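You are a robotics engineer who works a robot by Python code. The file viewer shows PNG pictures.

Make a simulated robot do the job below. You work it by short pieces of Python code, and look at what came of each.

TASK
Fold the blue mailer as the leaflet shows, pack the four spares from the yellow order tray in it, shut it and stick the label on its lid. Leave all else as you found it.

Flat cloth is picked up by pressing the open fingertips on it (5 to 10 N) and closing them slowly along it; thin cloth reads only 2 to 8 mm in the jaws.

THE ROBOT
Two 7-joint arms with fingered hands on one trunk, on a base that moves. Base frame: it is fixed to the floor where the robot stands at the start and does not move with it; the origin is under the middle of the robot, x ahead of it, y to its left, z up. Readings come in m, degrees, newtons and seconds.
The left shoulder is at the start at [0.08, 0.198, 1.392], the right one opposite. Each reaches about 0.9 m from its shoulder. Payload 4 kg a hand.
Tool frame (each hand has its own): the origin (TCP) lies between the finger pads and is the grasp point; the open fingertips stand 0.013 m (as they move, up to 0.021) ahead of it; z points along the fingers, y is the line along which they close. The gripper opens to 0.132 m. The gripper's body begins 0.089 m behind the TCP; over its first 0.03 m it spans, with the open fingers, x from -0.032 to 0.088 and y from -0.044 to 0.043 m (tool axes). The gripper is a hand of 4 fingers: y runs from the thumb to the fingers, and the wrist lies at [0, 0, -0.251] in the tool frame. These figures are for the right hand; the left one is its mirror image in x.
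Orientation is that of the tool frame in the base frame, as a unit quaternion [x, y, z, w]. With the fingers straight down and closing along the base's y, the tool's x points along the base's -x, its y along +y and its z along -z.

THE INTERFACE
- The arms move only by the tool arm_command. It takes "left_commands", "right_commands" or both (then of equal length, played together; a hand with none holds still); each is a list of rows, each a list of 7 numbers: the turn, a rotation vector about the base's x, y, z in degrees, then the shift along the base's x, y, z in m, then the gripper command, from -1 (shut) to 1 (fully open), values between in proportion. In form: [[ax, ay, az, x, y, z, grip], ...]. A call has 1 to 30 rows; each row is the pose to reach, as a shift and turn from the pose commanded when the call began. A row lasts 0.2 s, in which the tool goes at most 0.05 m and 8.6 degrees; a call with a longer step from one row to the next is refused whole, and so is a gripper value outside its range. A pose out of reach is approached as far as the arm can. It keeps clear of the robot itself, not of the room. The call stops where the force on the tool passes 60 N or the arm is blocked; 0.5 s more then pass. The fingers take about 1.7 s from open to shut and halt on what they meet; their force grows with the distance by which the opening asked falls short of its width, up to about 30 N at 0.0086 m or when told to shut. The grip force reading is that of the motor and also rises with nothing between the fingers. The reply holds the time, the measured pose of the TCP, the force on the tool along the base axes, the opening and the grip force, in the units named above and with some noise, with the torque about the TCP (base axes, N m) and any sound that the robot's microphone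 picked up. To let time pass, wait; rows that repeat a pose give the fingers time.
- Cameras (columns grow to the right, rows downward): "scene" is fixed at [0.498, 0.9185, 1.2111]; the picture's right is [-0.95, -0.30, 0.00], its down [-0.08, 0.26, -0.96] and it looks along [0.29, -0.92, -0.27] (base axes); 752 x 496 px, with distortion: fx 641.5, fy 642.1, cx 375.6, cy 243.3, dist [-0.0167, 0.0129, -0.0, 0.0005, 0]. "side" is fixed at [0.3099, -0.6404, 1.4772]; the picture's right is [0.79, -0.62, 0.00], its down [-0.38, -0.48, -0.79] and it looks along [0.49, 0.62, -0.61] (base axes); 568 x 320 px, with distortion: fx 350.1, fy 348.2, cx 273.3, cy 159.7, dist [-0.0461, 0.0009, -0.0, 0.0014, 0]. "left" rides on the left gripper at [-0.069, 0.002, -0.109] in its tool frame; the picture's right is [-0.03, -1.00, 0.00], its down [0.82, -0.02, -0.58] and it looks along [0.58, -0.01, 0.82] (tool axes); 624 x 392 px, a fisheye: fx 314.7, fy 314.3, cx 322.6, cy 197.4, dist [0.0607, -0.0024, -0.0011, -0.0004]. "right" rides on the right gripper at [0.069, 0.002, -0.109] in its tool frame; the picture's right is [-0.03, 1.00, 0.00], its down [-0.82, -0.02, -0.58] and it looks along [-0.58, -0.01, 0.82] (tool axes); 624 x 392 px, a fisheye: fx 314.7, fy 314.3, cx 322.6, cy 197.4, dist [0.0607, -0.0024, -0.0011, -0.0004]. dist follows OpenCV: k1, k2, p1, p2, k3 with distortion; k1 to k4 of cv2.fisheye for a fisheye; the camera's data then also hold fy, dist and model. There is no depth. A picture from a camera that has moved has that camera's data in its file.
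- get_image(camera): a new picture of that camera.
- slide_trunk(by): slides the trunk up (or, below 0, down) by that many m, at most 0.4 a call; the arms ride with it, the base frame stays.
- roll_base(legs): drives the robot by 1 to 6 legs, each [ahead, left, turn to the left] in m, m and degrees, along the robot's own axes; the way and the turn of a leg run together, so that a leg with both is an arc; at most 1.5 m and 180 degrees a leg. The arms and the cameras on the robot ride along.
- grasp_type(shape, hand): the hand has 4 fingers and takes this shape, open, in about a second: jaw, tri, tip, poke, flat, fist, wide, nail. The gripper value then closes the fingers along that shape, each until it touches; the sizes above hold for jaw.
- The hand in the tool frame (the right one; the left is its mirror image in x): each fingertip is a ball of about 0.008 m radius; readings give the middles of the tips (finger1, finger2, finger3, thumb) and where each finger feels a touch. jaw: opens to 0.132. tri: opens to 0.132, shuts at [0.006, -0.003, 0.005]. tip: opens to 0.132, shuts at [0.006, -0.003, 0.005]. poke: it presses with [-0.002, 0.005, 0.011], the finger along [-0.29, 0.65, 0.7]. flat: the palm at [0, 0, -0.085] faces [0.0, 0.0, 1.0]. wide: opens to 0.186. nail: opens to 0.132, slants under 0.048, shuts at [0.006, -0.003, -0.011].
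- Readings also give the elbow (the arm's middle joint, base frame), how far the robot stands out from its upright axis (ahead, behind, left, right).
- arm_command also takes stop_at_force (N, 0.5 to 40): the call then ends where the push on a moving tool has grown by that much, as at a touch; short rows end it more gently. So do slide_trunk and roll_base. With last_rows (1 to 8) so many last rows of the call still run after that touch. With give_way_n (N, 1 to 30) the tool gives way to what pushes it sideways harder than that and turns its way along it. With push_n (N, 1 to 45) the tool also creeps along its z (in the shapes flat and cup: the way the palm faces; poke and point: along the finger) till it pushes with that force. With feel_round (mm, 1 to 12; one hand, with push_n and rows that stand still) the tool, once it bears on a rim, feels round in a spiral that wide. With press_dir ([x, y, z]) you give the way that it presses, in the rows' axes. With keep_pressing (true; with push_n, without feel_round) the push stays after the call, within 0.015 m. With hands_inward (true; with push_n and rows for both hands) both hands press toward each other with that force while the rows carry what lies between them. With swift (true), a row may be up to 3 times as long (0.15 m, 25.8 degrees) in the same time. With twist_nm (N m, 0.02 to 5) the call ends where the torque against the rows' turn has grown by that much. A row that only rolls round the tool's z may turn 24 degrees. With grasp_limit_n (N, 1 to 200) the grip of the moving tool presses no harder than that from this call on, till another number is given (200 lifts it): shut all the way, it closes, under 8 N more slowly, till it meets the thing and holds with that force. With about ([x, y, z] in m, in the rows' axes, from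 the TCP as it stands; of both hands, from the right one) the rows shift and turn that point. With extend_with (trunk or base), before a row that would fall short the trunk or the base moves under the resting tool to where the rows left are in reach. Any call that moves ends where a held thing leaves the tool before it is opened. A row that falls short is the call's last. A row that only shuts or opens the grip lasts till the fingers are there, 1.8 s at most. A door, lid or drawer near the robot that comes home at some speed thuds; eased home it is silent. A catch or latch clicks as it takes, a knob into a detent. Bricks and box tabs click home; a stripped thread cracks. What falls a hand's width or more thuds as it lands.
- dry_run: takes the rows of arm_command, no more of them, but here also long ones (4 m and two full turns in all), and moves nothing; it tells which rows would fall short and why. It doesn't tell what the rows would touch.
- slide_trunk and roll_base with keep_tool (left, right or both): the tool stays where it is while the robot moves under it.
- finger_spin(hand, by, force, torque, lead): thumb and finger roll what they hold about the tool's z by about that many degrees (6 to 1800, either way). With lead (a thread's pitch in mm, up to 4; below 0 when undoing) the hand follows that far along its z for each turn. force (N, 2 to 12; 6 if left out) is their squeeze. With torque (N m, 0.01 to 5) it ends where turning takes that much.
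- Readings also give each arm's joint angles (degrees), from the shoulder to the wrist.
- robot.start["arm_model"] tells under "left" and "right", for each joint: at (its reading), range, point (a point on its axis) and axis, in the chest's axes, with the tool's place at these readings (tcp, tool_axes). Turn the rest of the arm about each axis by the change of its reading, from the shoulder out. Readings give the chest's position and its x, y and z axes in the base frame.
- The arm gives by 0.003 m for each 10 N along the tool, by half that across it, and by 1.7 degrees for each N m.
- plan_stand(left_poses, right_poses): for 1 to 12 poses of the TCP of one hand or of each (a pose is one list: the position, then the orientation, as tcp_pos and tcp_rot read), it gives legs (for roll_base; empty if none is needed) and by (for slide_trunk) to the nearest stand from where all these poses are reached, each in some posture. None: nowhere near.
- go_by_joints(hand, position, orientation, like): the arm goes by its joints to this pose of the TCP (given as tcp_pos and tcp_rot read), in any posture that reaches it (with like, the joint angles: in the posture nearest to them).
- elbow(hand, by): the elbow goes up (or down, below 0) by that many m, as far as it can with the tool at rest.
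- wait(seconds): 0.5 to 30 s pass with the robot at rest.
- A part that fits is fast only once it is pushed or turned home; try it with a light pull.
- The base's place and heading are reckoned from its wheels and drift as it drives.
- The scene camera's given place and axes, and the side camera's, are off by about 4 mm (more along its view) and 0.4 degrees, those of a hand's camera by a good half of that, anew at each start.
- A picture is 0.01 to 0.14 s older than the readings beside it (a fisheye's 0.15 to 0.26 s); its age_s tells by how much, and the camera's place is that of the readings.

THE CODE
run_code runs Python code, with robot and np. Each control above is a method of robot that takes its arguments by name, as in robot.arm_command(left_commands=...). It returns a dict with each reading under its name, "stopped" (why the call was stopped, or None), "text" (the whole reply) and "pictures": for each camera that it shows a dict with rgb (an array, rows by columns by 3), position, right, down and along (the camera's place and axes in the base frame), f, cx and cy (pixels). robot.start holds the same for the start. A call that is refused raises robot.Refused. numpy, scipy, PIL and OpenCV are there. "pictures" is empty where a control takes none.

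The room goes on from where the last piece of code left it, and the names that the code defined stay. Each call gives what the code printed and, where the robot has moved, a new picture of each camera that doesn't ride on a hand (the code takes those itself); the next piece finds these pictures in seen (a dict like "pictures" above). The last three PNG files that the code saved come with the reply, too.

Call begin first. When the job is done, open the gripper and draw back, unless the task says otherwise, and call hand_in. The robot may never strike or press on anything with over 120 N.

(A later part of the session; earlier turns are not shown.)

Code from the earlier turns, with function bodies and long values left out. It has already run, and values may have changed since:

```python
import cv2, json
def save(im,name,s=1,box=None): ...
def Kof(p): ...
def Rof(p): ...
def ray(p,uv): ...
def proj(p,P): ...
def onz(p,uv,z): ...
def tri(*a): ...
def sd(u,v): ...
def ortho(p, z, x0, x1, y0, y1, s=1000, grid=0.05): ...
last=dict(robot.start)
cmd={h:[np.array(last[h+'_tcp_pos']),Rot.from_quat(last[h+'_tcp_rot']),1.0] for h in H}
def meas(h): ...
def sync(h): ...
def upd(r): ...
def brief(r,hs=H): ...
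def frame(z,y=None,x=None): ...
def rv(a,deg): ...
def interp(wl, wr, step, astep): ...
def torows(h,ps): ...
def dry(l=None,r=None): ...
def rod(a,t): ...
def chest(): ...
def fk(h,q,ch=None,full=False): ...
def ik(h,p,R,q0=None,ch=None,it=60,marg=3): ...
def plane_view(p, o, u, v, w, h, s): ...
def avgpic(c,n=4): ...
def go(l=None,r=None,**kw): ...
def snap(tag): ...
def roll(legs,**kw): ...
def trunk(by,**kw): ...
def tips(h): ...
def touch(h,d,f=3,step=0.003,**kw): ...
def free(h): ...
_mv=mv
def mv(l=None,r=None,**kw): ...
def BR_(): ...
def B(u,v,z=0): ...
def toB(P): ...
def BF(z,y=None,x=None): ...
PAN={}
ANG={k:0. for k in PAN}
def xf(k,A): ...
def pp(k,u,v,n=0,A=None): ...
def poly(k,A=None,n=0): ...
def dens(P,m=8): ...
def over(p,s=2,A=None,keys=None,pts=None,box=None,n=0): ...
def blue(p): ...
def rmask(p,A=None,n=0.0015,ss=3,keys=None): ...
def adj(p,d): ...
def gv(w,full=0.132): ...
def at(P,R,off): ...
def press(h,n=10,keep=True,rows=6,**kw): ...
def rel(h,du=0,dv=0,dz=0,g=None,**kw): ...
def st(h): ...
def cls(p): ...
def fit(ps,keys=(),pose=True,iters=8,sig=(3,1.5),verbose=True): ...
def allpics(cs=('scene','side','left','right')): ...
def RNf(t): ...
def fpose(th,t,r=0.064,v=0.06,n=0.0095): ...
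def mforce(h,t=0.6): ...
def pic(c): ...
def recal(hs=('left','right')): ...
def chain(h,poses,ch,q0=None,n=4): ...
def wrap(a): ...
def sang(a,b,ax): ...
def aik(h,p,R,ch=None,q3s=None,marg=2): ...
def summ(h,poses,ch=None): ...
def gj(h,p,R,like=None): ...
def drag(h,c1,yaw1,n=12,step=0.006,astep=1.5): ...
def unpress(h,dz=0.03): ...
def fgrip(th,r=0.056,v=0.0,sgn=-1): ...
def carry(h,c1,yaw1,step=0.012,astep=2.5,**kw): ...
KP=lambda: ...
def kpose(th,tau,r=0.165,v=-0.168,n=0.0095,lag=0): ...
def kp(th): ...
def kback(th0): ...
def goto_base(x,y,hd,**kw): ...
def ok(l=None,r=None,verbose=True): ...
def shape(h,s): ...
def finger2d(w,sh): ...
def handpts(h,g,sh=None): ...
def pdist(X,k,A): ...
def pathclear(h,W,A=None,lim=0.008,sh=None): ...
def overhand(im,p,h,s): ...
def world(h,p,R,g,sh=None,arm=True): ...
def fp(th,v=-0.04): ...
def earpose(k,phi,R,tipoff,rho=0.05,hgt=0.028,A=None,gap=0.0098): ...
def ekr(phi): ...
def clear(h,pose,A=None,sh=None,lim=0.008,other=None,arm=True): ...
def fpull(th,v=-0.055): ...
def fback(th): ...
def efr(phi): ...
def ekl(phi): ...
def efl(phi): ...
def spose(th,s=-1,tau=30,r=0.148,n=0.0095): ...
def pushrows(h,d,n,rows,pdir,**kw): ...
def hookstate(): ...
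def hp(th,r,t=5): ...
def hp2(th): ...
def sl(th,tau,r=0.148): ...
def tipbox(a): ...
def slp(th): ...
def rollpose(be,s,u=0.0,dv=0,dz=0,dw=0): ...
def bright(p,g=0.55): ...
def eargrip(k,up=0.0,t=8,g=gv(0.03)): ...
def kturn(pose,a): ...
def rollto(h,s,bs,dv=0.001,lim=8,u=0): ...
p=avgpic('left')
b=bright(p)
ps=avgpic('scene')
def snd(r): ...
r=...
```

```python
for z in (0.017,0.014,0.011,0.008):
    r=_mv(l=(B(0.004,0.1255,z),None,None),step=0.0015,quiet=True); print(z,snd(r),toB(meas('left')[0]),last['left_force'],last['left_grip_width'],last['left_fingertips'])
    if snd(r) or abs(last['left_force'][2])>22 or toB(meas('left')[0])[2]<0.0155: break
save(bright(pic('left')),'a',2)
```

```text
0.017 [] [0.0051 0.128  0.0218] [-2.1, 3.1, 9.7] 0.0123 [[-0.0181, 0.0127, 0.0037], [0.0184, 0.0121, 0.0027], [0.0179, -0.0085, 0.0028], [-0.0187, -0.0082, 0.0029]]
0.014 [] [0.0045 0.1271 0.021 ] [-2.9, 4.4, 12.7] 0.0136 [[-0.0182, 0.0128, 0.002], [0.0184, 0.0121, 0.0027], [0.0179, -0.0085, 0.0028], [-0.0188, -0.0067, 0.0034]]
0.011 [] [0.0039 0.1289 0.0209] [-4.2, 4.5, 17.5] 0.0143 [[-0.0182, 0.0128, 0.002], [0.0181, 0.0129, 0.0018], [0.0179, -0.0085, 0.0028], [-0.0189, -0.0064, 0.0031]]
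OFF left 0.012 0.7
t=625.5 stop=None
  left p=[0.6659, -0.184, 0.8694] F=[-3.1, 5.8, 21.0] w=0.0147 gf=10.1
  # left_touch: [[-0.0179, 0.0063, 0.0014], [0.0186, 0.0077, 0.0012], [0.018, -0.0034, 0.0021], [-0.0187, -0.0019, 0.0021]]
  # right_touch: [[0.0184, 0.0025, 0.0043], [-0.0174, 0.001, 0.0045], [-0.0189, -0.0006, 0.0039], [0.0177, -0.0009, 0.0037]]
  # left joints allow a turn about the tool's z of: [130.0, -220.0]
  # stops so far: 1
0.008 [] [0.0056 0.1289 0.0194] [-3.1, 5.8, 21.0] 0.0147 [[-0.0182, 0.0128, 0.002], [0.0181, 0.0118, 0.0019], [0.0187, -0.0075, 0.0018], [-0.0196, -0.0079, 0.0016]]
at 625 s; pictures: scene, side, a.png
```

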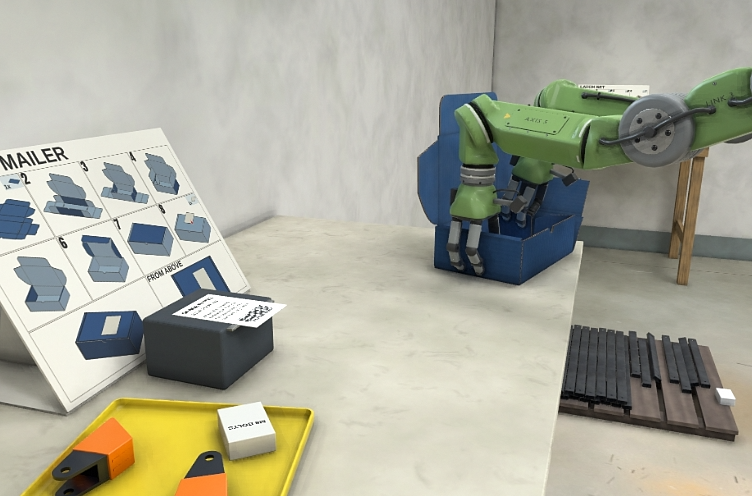

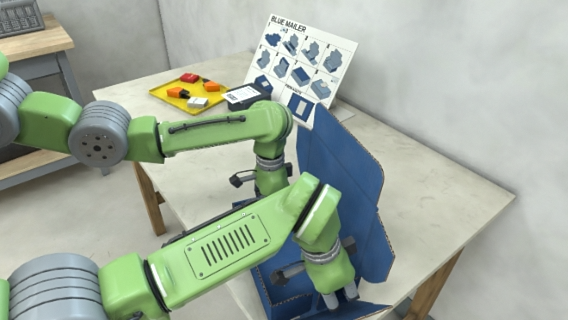

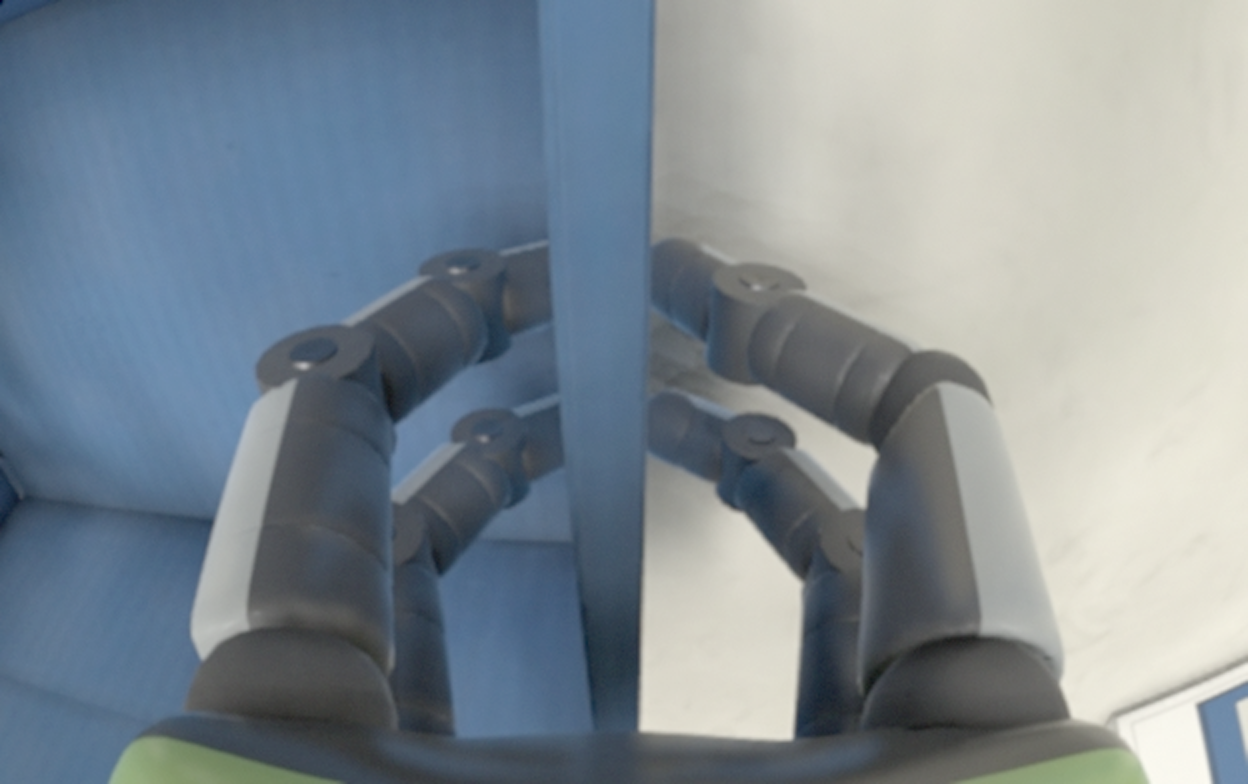

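```python
r=_mv(l=(cmd['left'][0]+[0,0,0.009],),step=0.003,quiet=True); sync('left'); print(toB(meas('left')[0]),last['left_force'])
r=_mv(l=(None,None,gv(0.036)),grasp_limit_n=200); 
r=robot.wait(seconds=0.5); upd(r); brief(r)
p=avgpic('left'); save(bright(p),'a',2)
save(bright(p),'b',4,box=(180,0,420,260))
```

```text
[0.0054 0.1284 0.0204] [0.0, 2.6, 5.1]
t=628.3 stop=None
  left p=[0.6656, -0.1847, 0.87] F=[0.0, -1.0, 0.0] w=0.0374 gf=0.1
  # left_mean force: [0.04, 0.43, 0.56]
  # left_touch: [[-0.0178, 0.0235, 0.0068], [0.0185, 0.0223, 0.0077], -, -]
  # right_mean force: [-0.59, -1.18, 2.68]
  # right_touch: [[0.0185, 0.0013, 0.0041], [-0.018, 0.0015, 0.0041], [-0.018, -0.0007, 0.0042], [0.0187, -0.0013, 0.0042]]
  # left joints allow a turn about the tool's z of: [130.0, -220.0]
  # stops so far: 1
t=629.0 stop=None
  left p=[0.6658, -0.1846, 0.8702] F=[1.1, -1.2, 0.3] w=0.0368 gf=0.1
  right p=[0.614, -0.4383, 0.9039] F=[0.2, -0.4, 2.3] w=0.0004 gf=27.6
  # left_mean force: [-0.15, -0.93, -0.22]
  # left_touch: [[-0.0184, 0.0214, 0.0071], -, -, -]
  # right_mean force: [-0.42, -0.18, 2.32]
  # right_touch: [[0.0186, 0.0019, 0.0041], [-0.018, 0.0025, 0.0042], [-0.0173, -0.0016, 0.0036], [0.0189, -0.001, 0.0043]]
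  # stops so far: 1
at 629 s; pictures: scene, side, a.png, b.png
```

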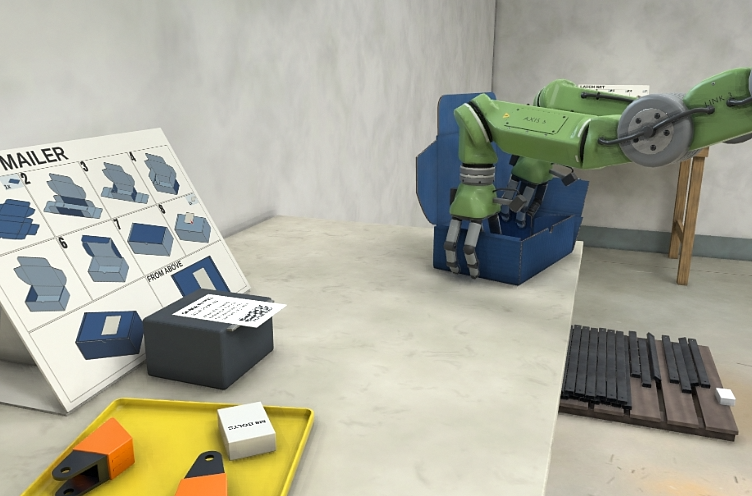

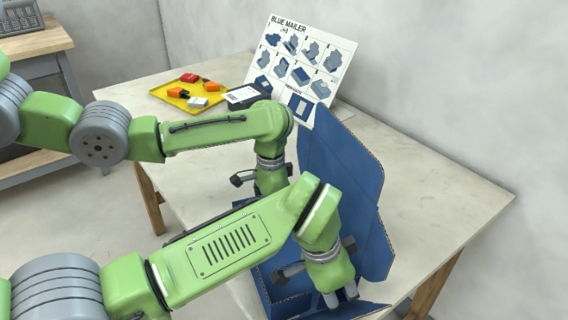

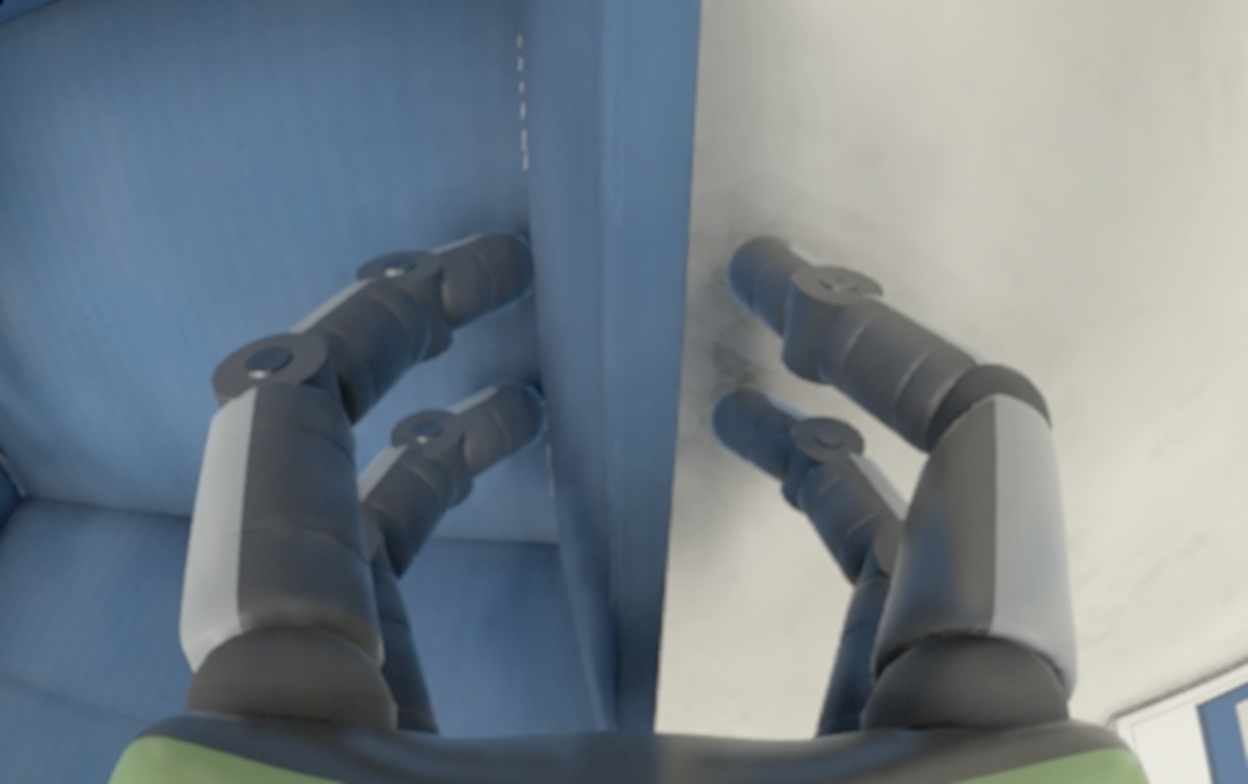

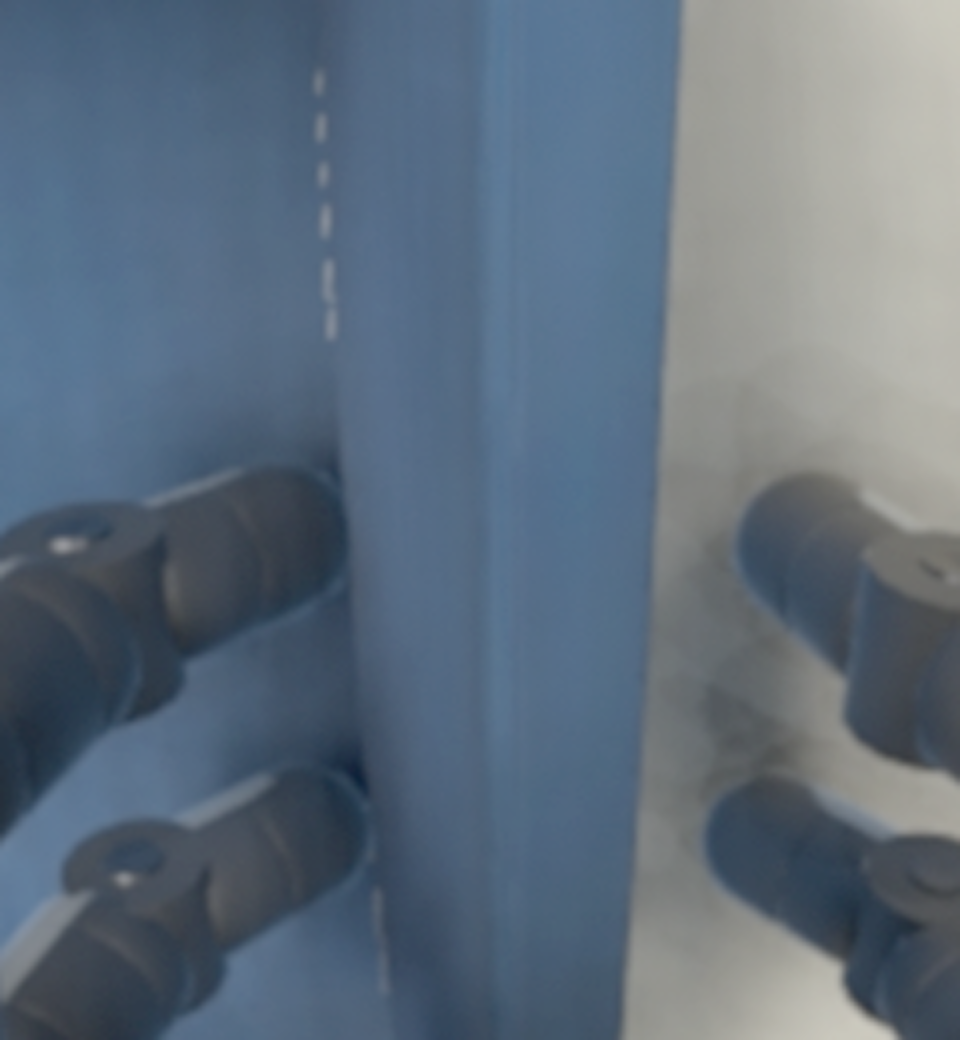

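```python
def tiltL(t): 
    a=np.radians(t); return BF((0,np.sin(a),-np.cos(a)),y=(0,-np.cos(a),-np.sin(a)))
print((tiltL(0)*cmd['left'][1].inv()).magnitude())
r=go(l=(B(0.004,0.127,0.028),tiltL(17),gv(0.036)),step=0.004,astep=3)
ims=[]
for w in (0.030,0.020,0.012,-0.01):
    r=_mv(l=(None,None,max(-1,gv(w))),grasp_limit_n=15,quiet=True); print(w,snd(r),last['left_grip_width'],last['left_gripper_force'],last['left_touch'])
    robot.wait(seconds=0.5)
    p=avgpic('left'); ims.append(cv2.resize(bright(p)['rgb'][0:300,240:420],None,fx=3,fy=3,interpolation=cv2.INTER_CUBIC))
save(np.hstack(ims[:2]),'a'); save(np.hstack(ims[2:]),'b'); save(bright(p),'c',2)
```

```text
0.008279620887262869
t=631.2 stop=None
  left p=[0.6619, -0.1856, 0.8748] F=[0.2, -0.5, 0.4] w=0.0357 gf=0.0
  # left_touch: [-, [0.0182, 0.02, 0.0081], -, -]
  # right_touch: [[0.0185, 0.0018, 0.0039], [-0.0178, 0.0024, 0.0043], [-0.0183, -0.0008, 0.0042], [0.0189, -0.0012, 0.0041]]
  # left joints allow a turn about the tool's z of: [140.0, -210.0]
  # stops so far: 1
0.03 [] 0.0287 0.0 [[-0.0176, 0.0163, 0.009], None, None, None]
0.02 [] 0.0164 1.5 [[-0.0175, 0.0064, 0.0055], [0.0189, 0.0052, 0.0066], [0.0179, -0.0065, 0.0024], [-0.0189, -0.0074, 0.0024]]
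t=635.8 stop=stopped in row 1 (left hand): the held thing left the tool; the commanded pose is now the measured one
  left p=[0.6638, -0.1863, 0.8748] F=[0.2, 2.2, 0.1] w=0.0148 gf=13.9
  # left_mean force: [-0.29, -0.97, 0.29]
  # left_touch: [[-0.0178, 0.0039, 0.0032], [0.0184, 0.0047, 0.0039], [0.0179, -0.0063, 0.0014], [-0.0181, -0.0058, 0.0017]]
  # right_mean force: [0.19, 0.29, 2.78]
  # right_touch: [[0.0182, 0.0019, 0.0036], [-0.0174, 0.0019, 0.0033], [-0.0177, -0.0016, 0.0041], [0.0176, -0.0013, 0.0045]]
  # left joints allow a turn about the tool's z of: [140.0, -210.0]
  # stops so far: 1
  # stopped in row 1 (left hand): the held thing left the tool; the commanded pose is now the measured one
0.012 ['stopped in row 1 (left hand): the held thing left the tool; the commanded pose is now the measured one'] 0.0148 13.9 [[-0.0178, 0.0039, 0.0032], [0.0184, 0.0047, 0.0039], [0.0179, -0.0063, 0.0014], [-0.0181, -0.0058, 0.0017]]
-0.01 [] 0.0142 15.1 [[-0.018, 0.0034, 0.0032], [0.018, 0.0044, 0.0039], [0.018, -0.0056, 0.002], [-0.0177, -0.0069, 0.0019]]
at 637 s; pictures: scene, side, a.png, b.png, c.png
```

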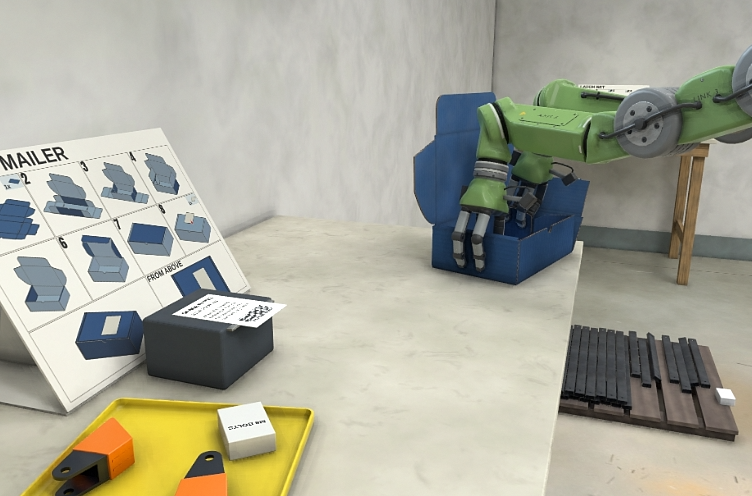

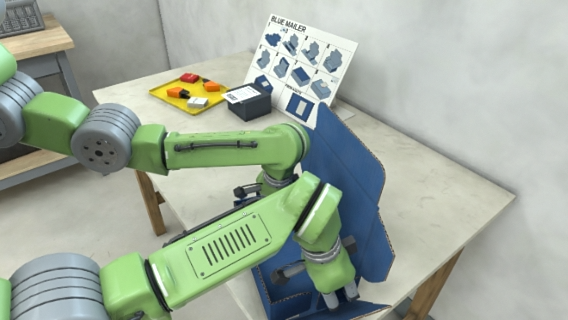

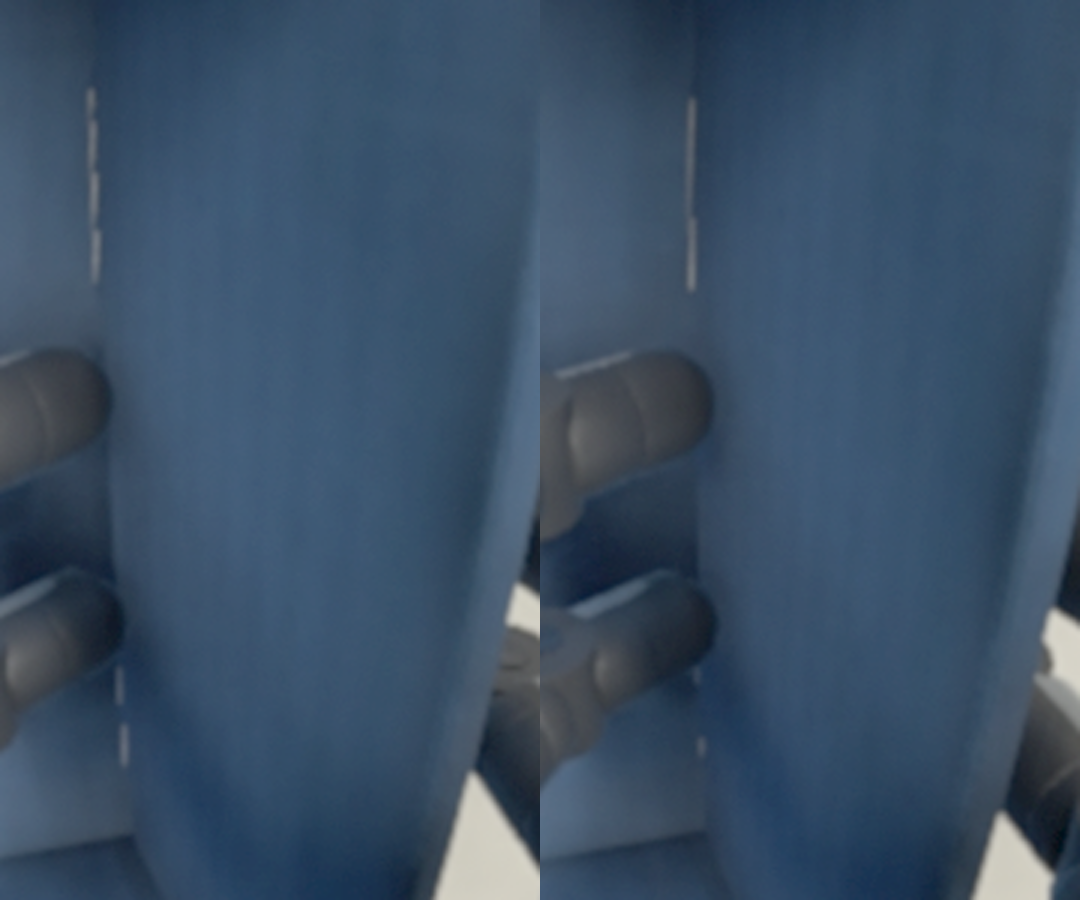

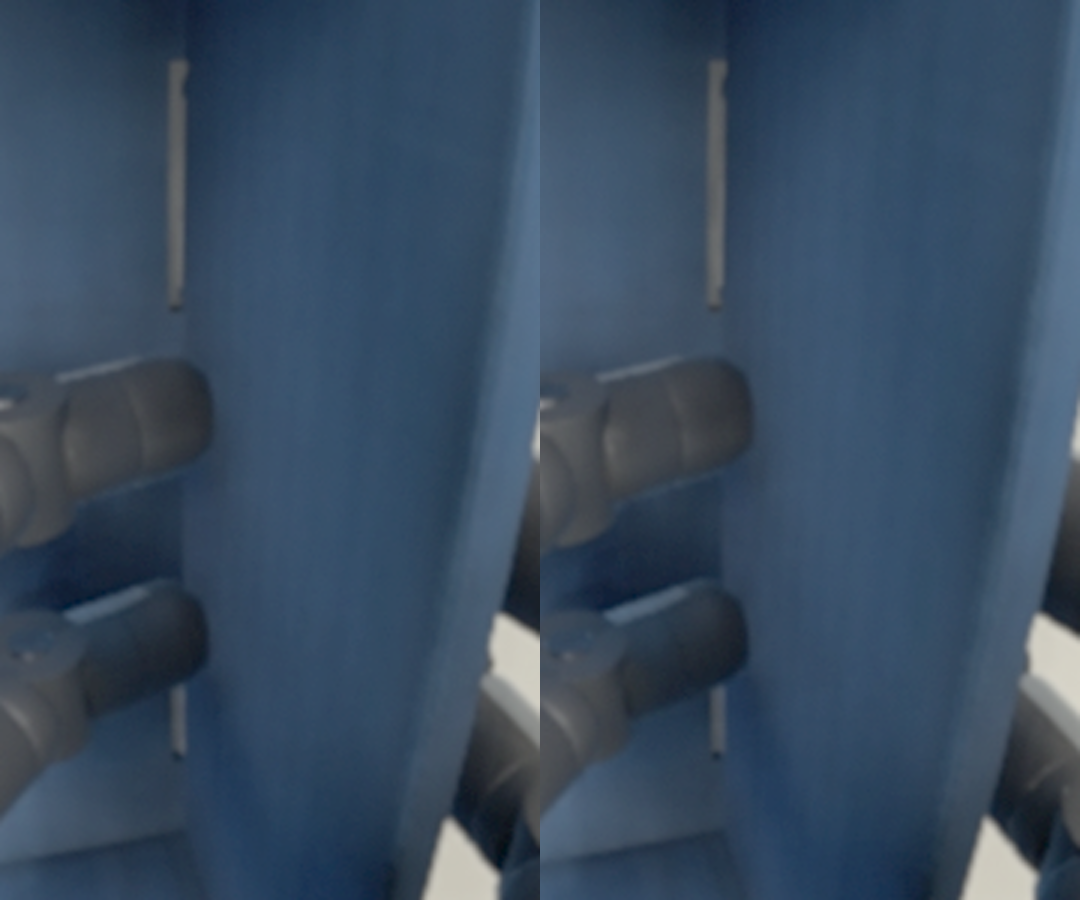

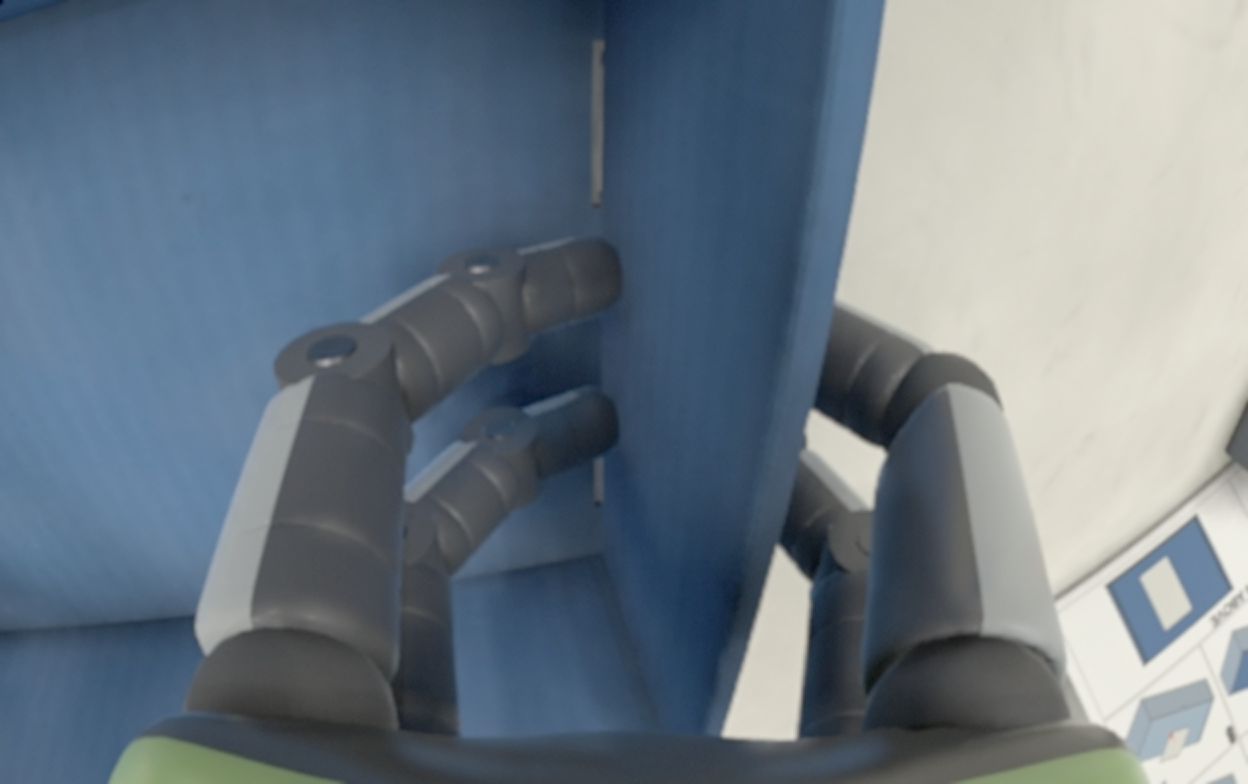

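```python
ims=[]
for w in (0.018,0.023,0.030,0.040):
    r=_mv(l=(None,None,max(-1,gv(w))),grasp_limit_n=15,quiet=True); print(w,snd(r),last['left_grip_width'],last['left_gripper_force'],last['left_touch'])
    robot.wait(seconds=0.5)
    p=avgpic('left'); ims.append(cv2.resize(bright(p)['rgb'][0:300,240:420],None,fx=3,fy=3,interpolation=cv2.INTER_CUBIC))
save(np.hstack(ims[:2]),'a'); save(np.hstack(ims[2:]),'b')
```

```text
0.018 [] 0.0176 0.0 [[-0.0176, 0.0048, 0.0049], [0.0177, 0.0048, 0.0046], [0.0187, -0.007, 0.0009], [-0.018, -0.0067, 0.0025]]
0.023 [] 0.0247 0.0 [[-0.0185, 0.0086, 0.005], [0.0172, 0.0081, 0.0048], [0.0186, -0.0078, 0.0008], None]
0.03 [] 0.0295 0.0 [[-0.0185, 0.0155, 0.0095], None, None, None]
0.04 [] 0.0393 0.0 [[-0.018, 0.0223, 0.0096], [0.0193, 0.0262, 0.0116], None, None]
at 643 s; pictures: scene, side, a.png, b.png
```

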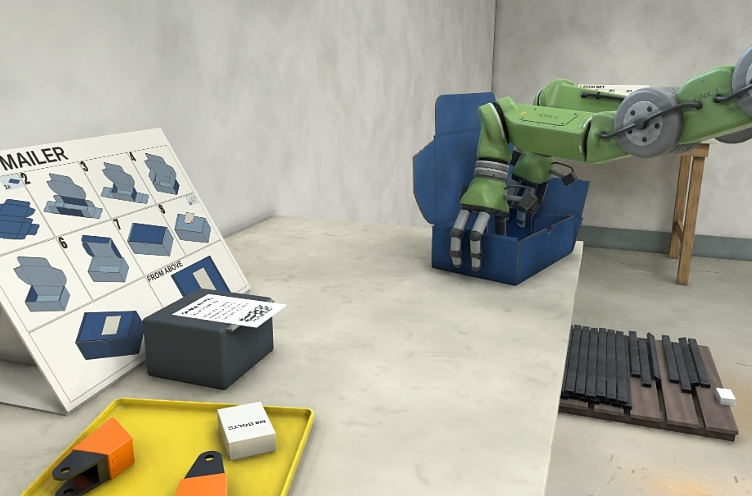

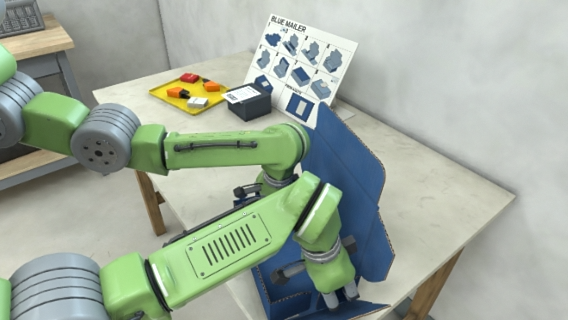

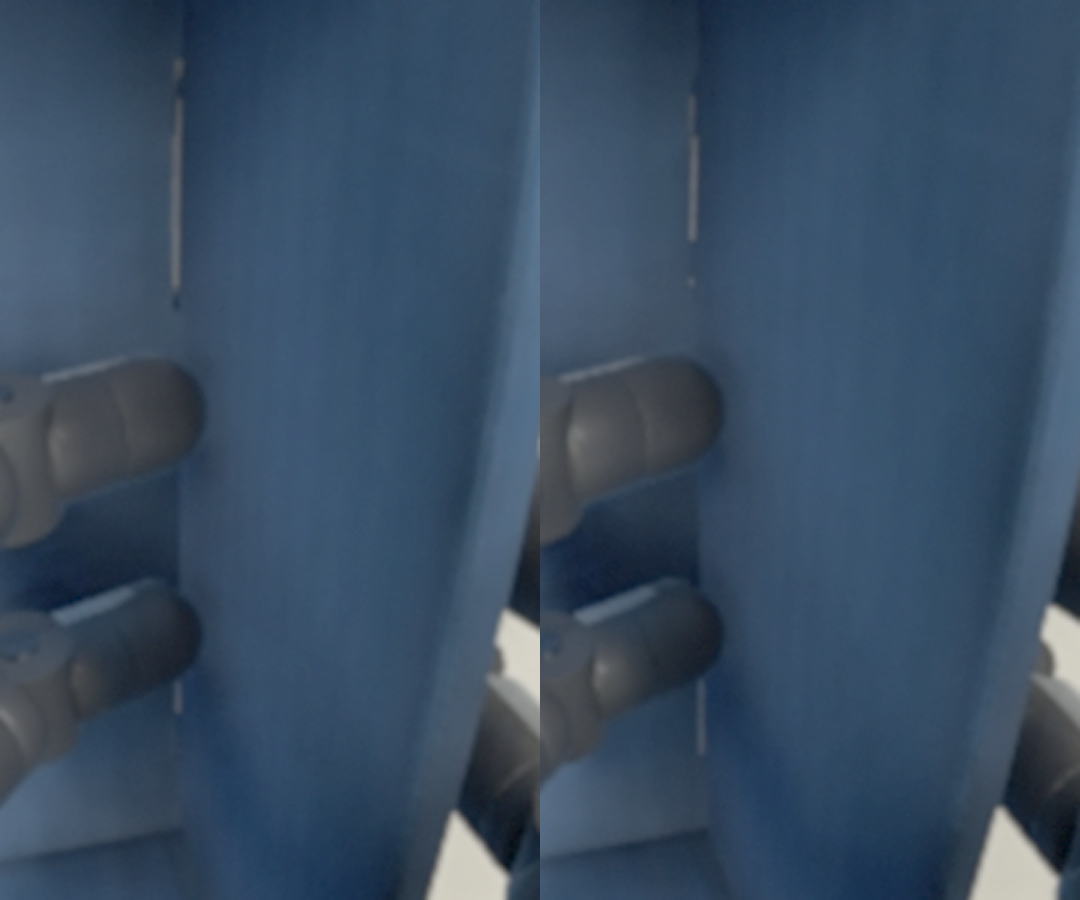

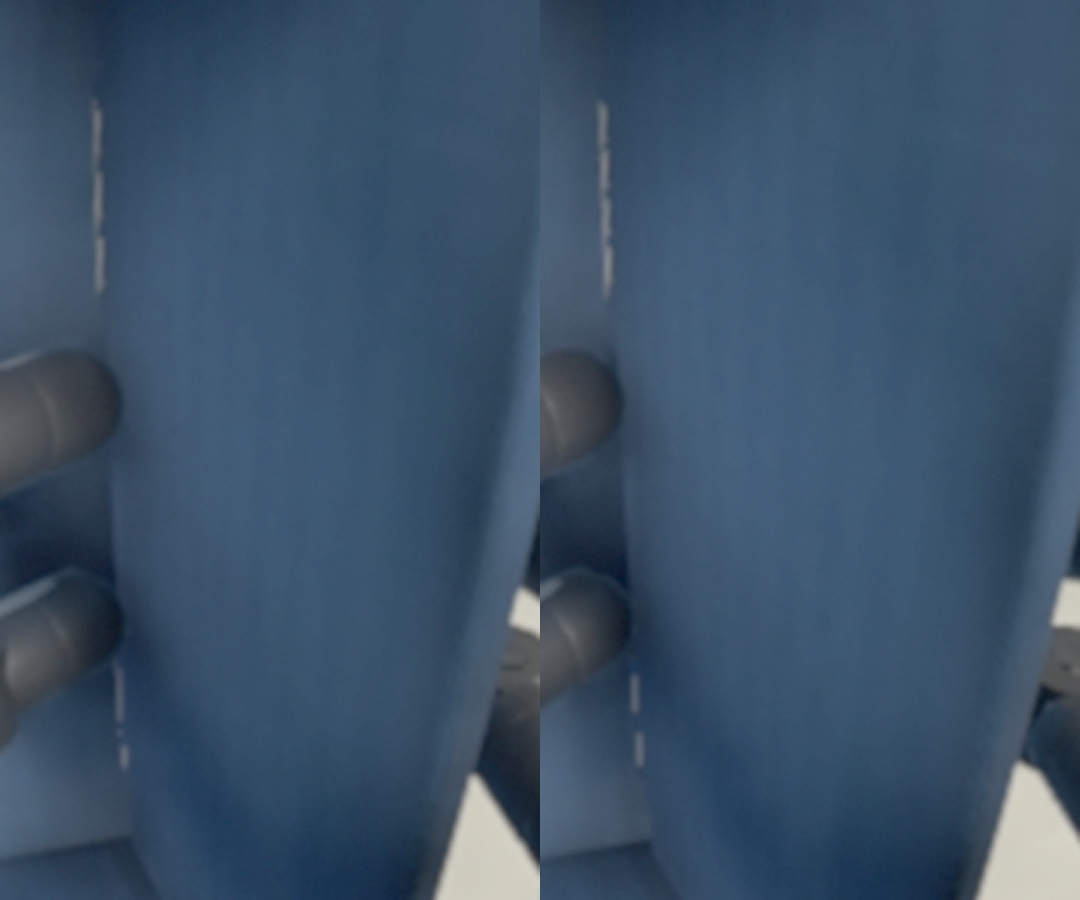

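```python
r=_mv(l=(None,None,gv(0.024)),quiet=True)
r=go(l=(B(0.004,0.130,0.026),tiltL(-5),gv(0.024)),step=0.004,astep=3)
r=_mv(r=(None,None,gv(0.02)),grasp_limit_n=200); sync('right')
p,R,_=cmd['right']
r=go(r=(p-R.apply([0,0,0.075]),R,None),step=0.012)
P=allpics(); 
ANG.update(SL=88,PL=85,IL=85)
fit([P['scene'],P['side'],P['right']],['K','lid','F','SR'])
save(over(P['scene'],4,box=(380,60,640,310)),'a'); save(over(bright(P['right']),2),'b')
```

```text
t=646.2 stop=stopped in row 3 (left hand): the held thing left the tool; the commanded pose is now the measured one
  left p=[0.6627, -0.1853, 0.8768] F=[-0.9, -0.7, 0.5] w=0.0235 gf=0.1
  # left_touch: [-, [0.0187, 0.0144, 0.0082], -, -]
  # right_touch: [[0.0178, 0.003, 0.0044], [-0.0173, 0.0015, 0.0054], [-0.0183, -0.002, 0.0041], [0.0184, -0.0008, 0.0042]]
  # left joints allow a turn about the tool's z of: [140.0, -210.0]
  # stops so far: 1
  # stopped in row 3 (left hand): the held thing left the tool; the commanded pose is now the measured one
t=648.0 stop=None
  right p=[0.6132, -0.4376, 0.9042] F=[0.7, 0.5, 0.0] w=0.0211 gf=0.1
  # left_mean force: [-0.38, -0.6, 0.28]
  # left_touch: [-, [0.019, 0.0137, 0.0084], -, -]
  # right_mean force: [-0.23, -0.02, 0.98]
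  # right joints allow a turn about the tool's z of: [230.0, -120.0]
  # stops so far: 1
t=649.8 stop=None
  right p=[0.5946, -0.4298, 0.9771] F=[-0.4, 0.6, 0.2] w=0.0211 gf=0.1
  # left_touch: [-, [0.0197, 0.0144, 0.0091], -, -]
  # right joints allow a turn about the tool's z of: [220.0, -130.0]
  # stops so far: 1
fit {'x': 0.6238, 'y': -0.3033, 'yaw': -20.934, 'K': 90.5439, 'lid': -4.7071, 'F': 89.0, 'SR': 50.3264} cost 1328.2
at 650 s; pictures: scene, side, a.png, b.png
```

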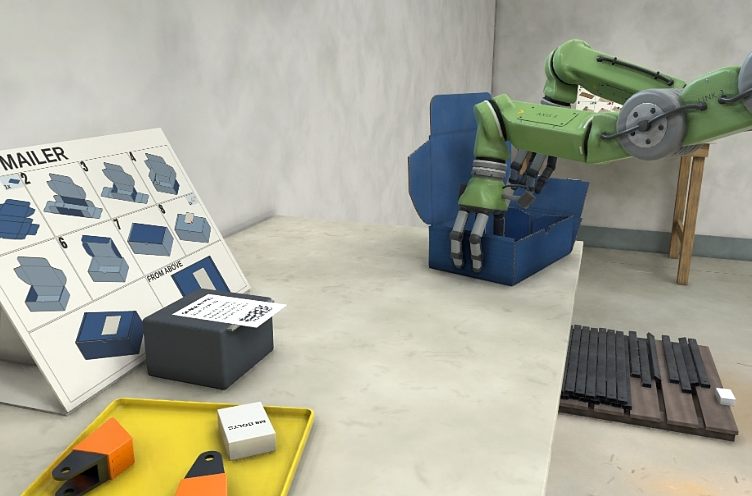

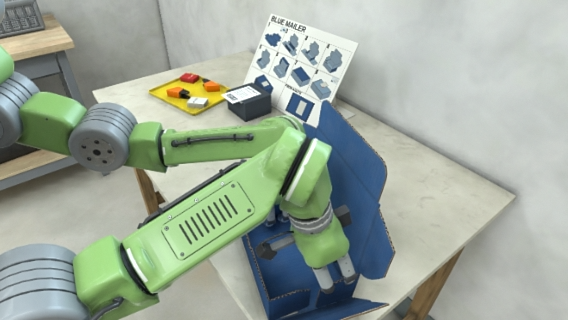

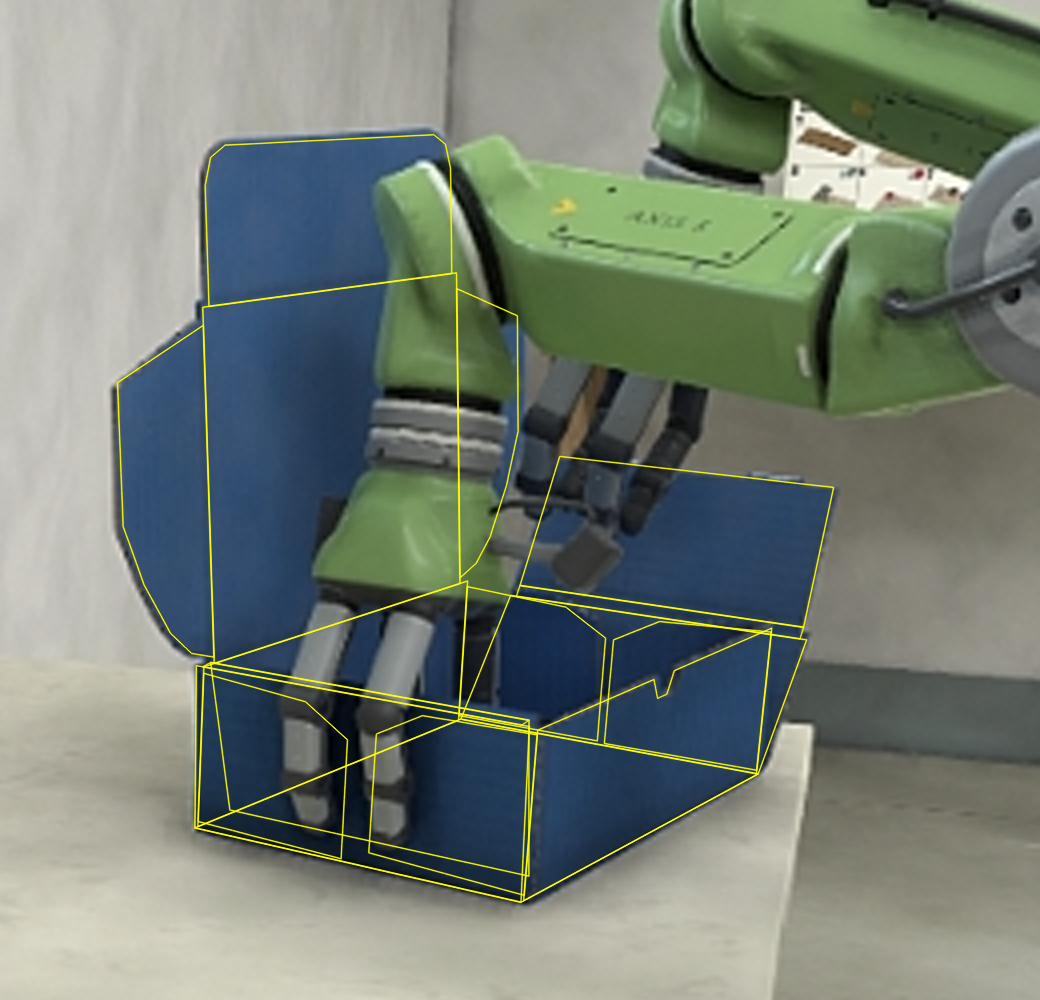

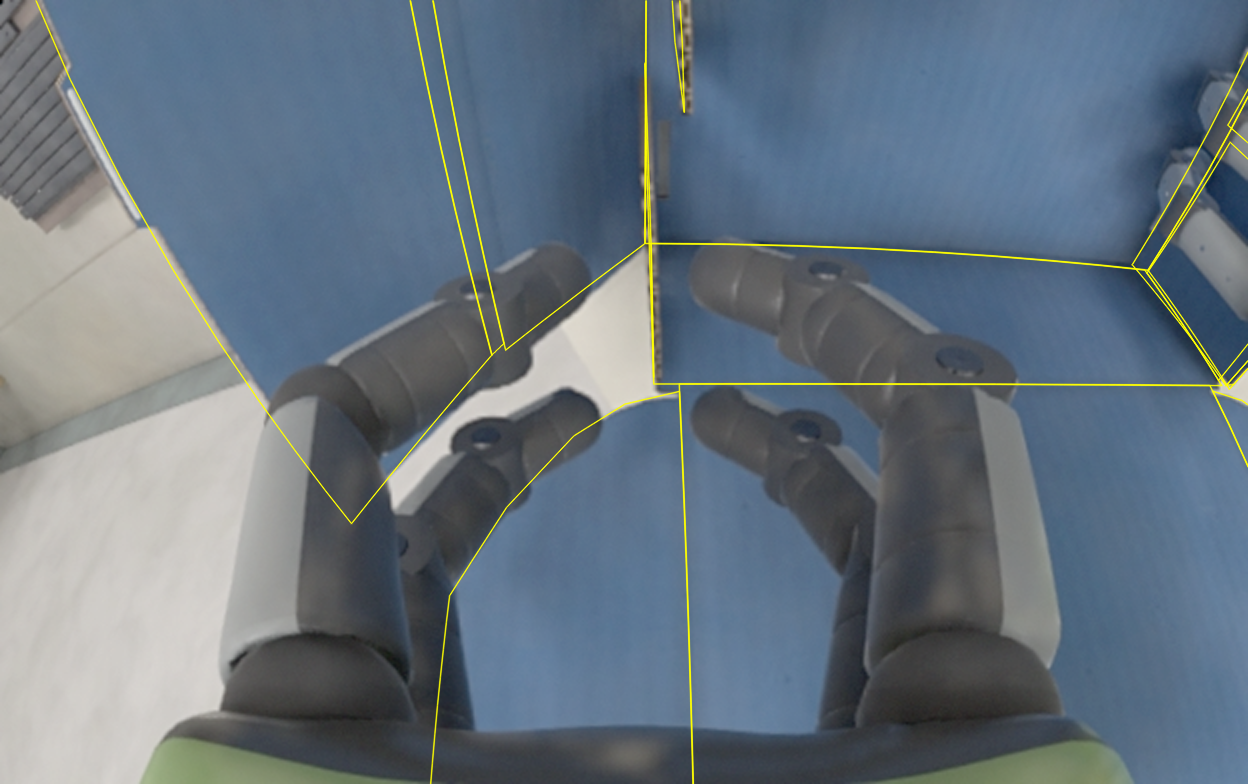

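```python
p=avgpic('right',6); save(p,'a',8,box=(10,20,110,140))
ps=avgpic('scene',6); save(ps,'b',10,box=(540,165,600,215))
pd=avgpic('side',6); save(pd,'c',8,box=(290,270,420,320))
```

```text
at 650 s; pictures: a.png, b.png, c.png
```

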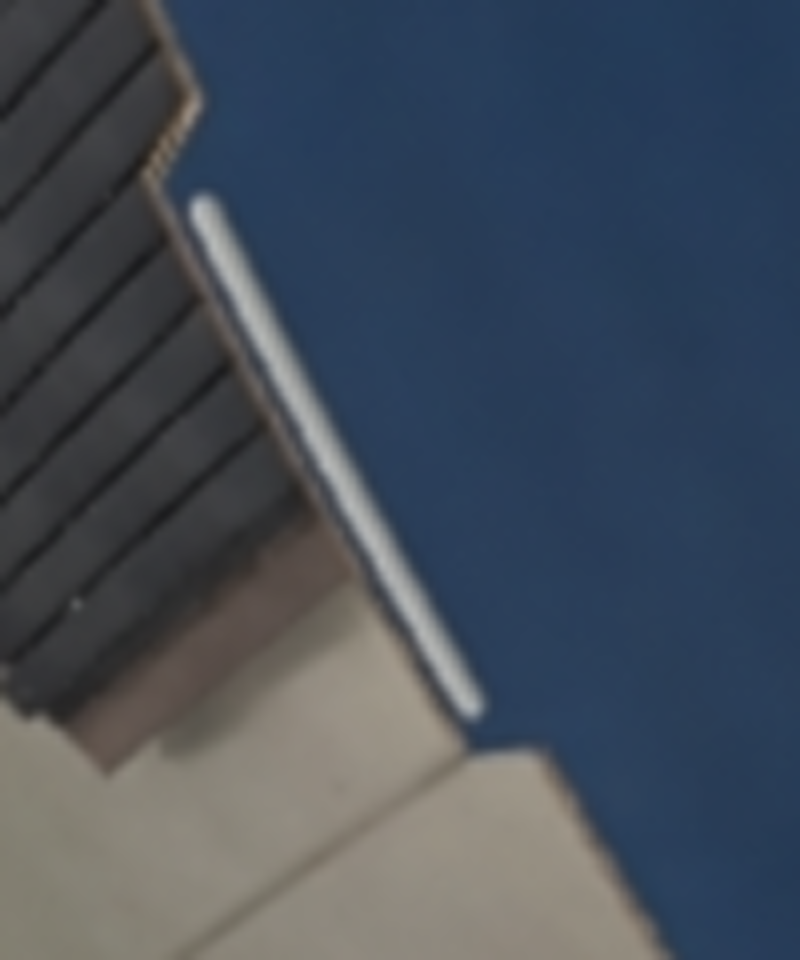

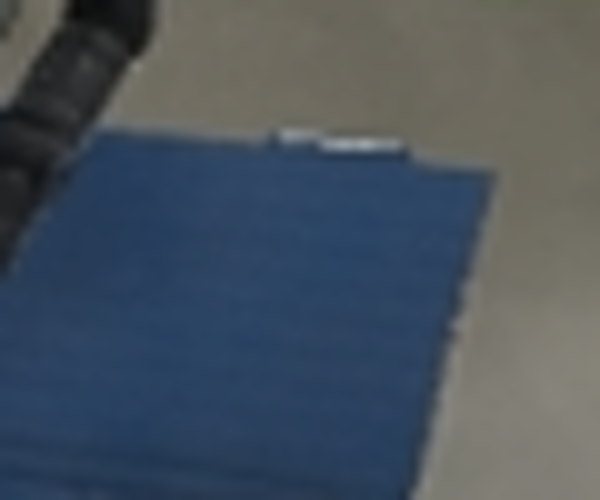

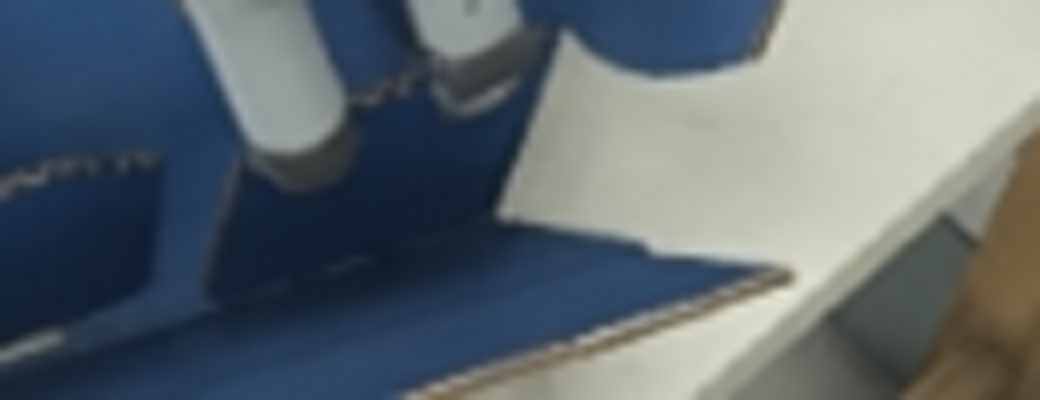

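```python
print(toB(meas('left')[0]), cmd['left'][2], BR_().inv().apply(meas('left')[1].apply([0,0,1])))
def mvr(n=4,**kw):
    for i in range(n):
        r=_mv(quiet=True,**kw)
        if not (r['stopped'] and 'held thing' in r['stopped']): break
    return r
r=mvr(l=(B(0.0,0.1275,0.030),tiltL(-8),gv(0.024)),step=0.004,astep=3); brief(r,['left'])
r=mvr(l=(None,None,-1),grasp_limit_n=200); brief(r,['left']); print(toB(meas('left')[0]),last['left_fingertips'])
r=robot.wait(seconds=0.5); upd(r)
save(bright(pic('left')),'a',2)
```

```text
[-0.0053  0.1227  0.0265] -0.6363636363636364 [ 0.0008  0.231  -0.973 ]
t=651.8 stop=None
  left p=[0.6696, -0.1846, 0.8789] F=[-0.1, 0.2, -0.5] w=0.0242 gf=0.0
  # left_touch: [-, [0.019, 0.0134, 0.0075], -, [-0.0179, -0.0134, 0.0061]]
  # left joints allow a turn about the tool's z of: [130.0, -230.0]
  # stops so far: 1
t=652.6 stop=None
  left p=[0.6695, -0.1847, 0.8784] F=[0.0, 0.2, 0.0] w=0.0171 gf=29.9
  # left_mean force: [0.28, 0.36, 0.16]
  # left_touch: [[-0.0181, 0.0042, 0.0008], [0.0196, 0.0044, 0.0014], [0.0175, -0.0054, 0.003], [-0.0178, -0.0053, 0.0023]]
  # right_mean force: [-0.08, 0.1, -0.08]
  # left joints allow a turn about the tool's z of: [130.0, -230.0]
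  # stops so far: 1
[0.0003 0.1271 0.0284] [[-0.0184, 0.0102, 0.0019], [0.0174, 0.0104, 0.0022], [0.0188, -0.009, 0.0021], [-0.018, -0.0109, 0.0017]]
at 653 s; pictures: scene, side, a.png
```

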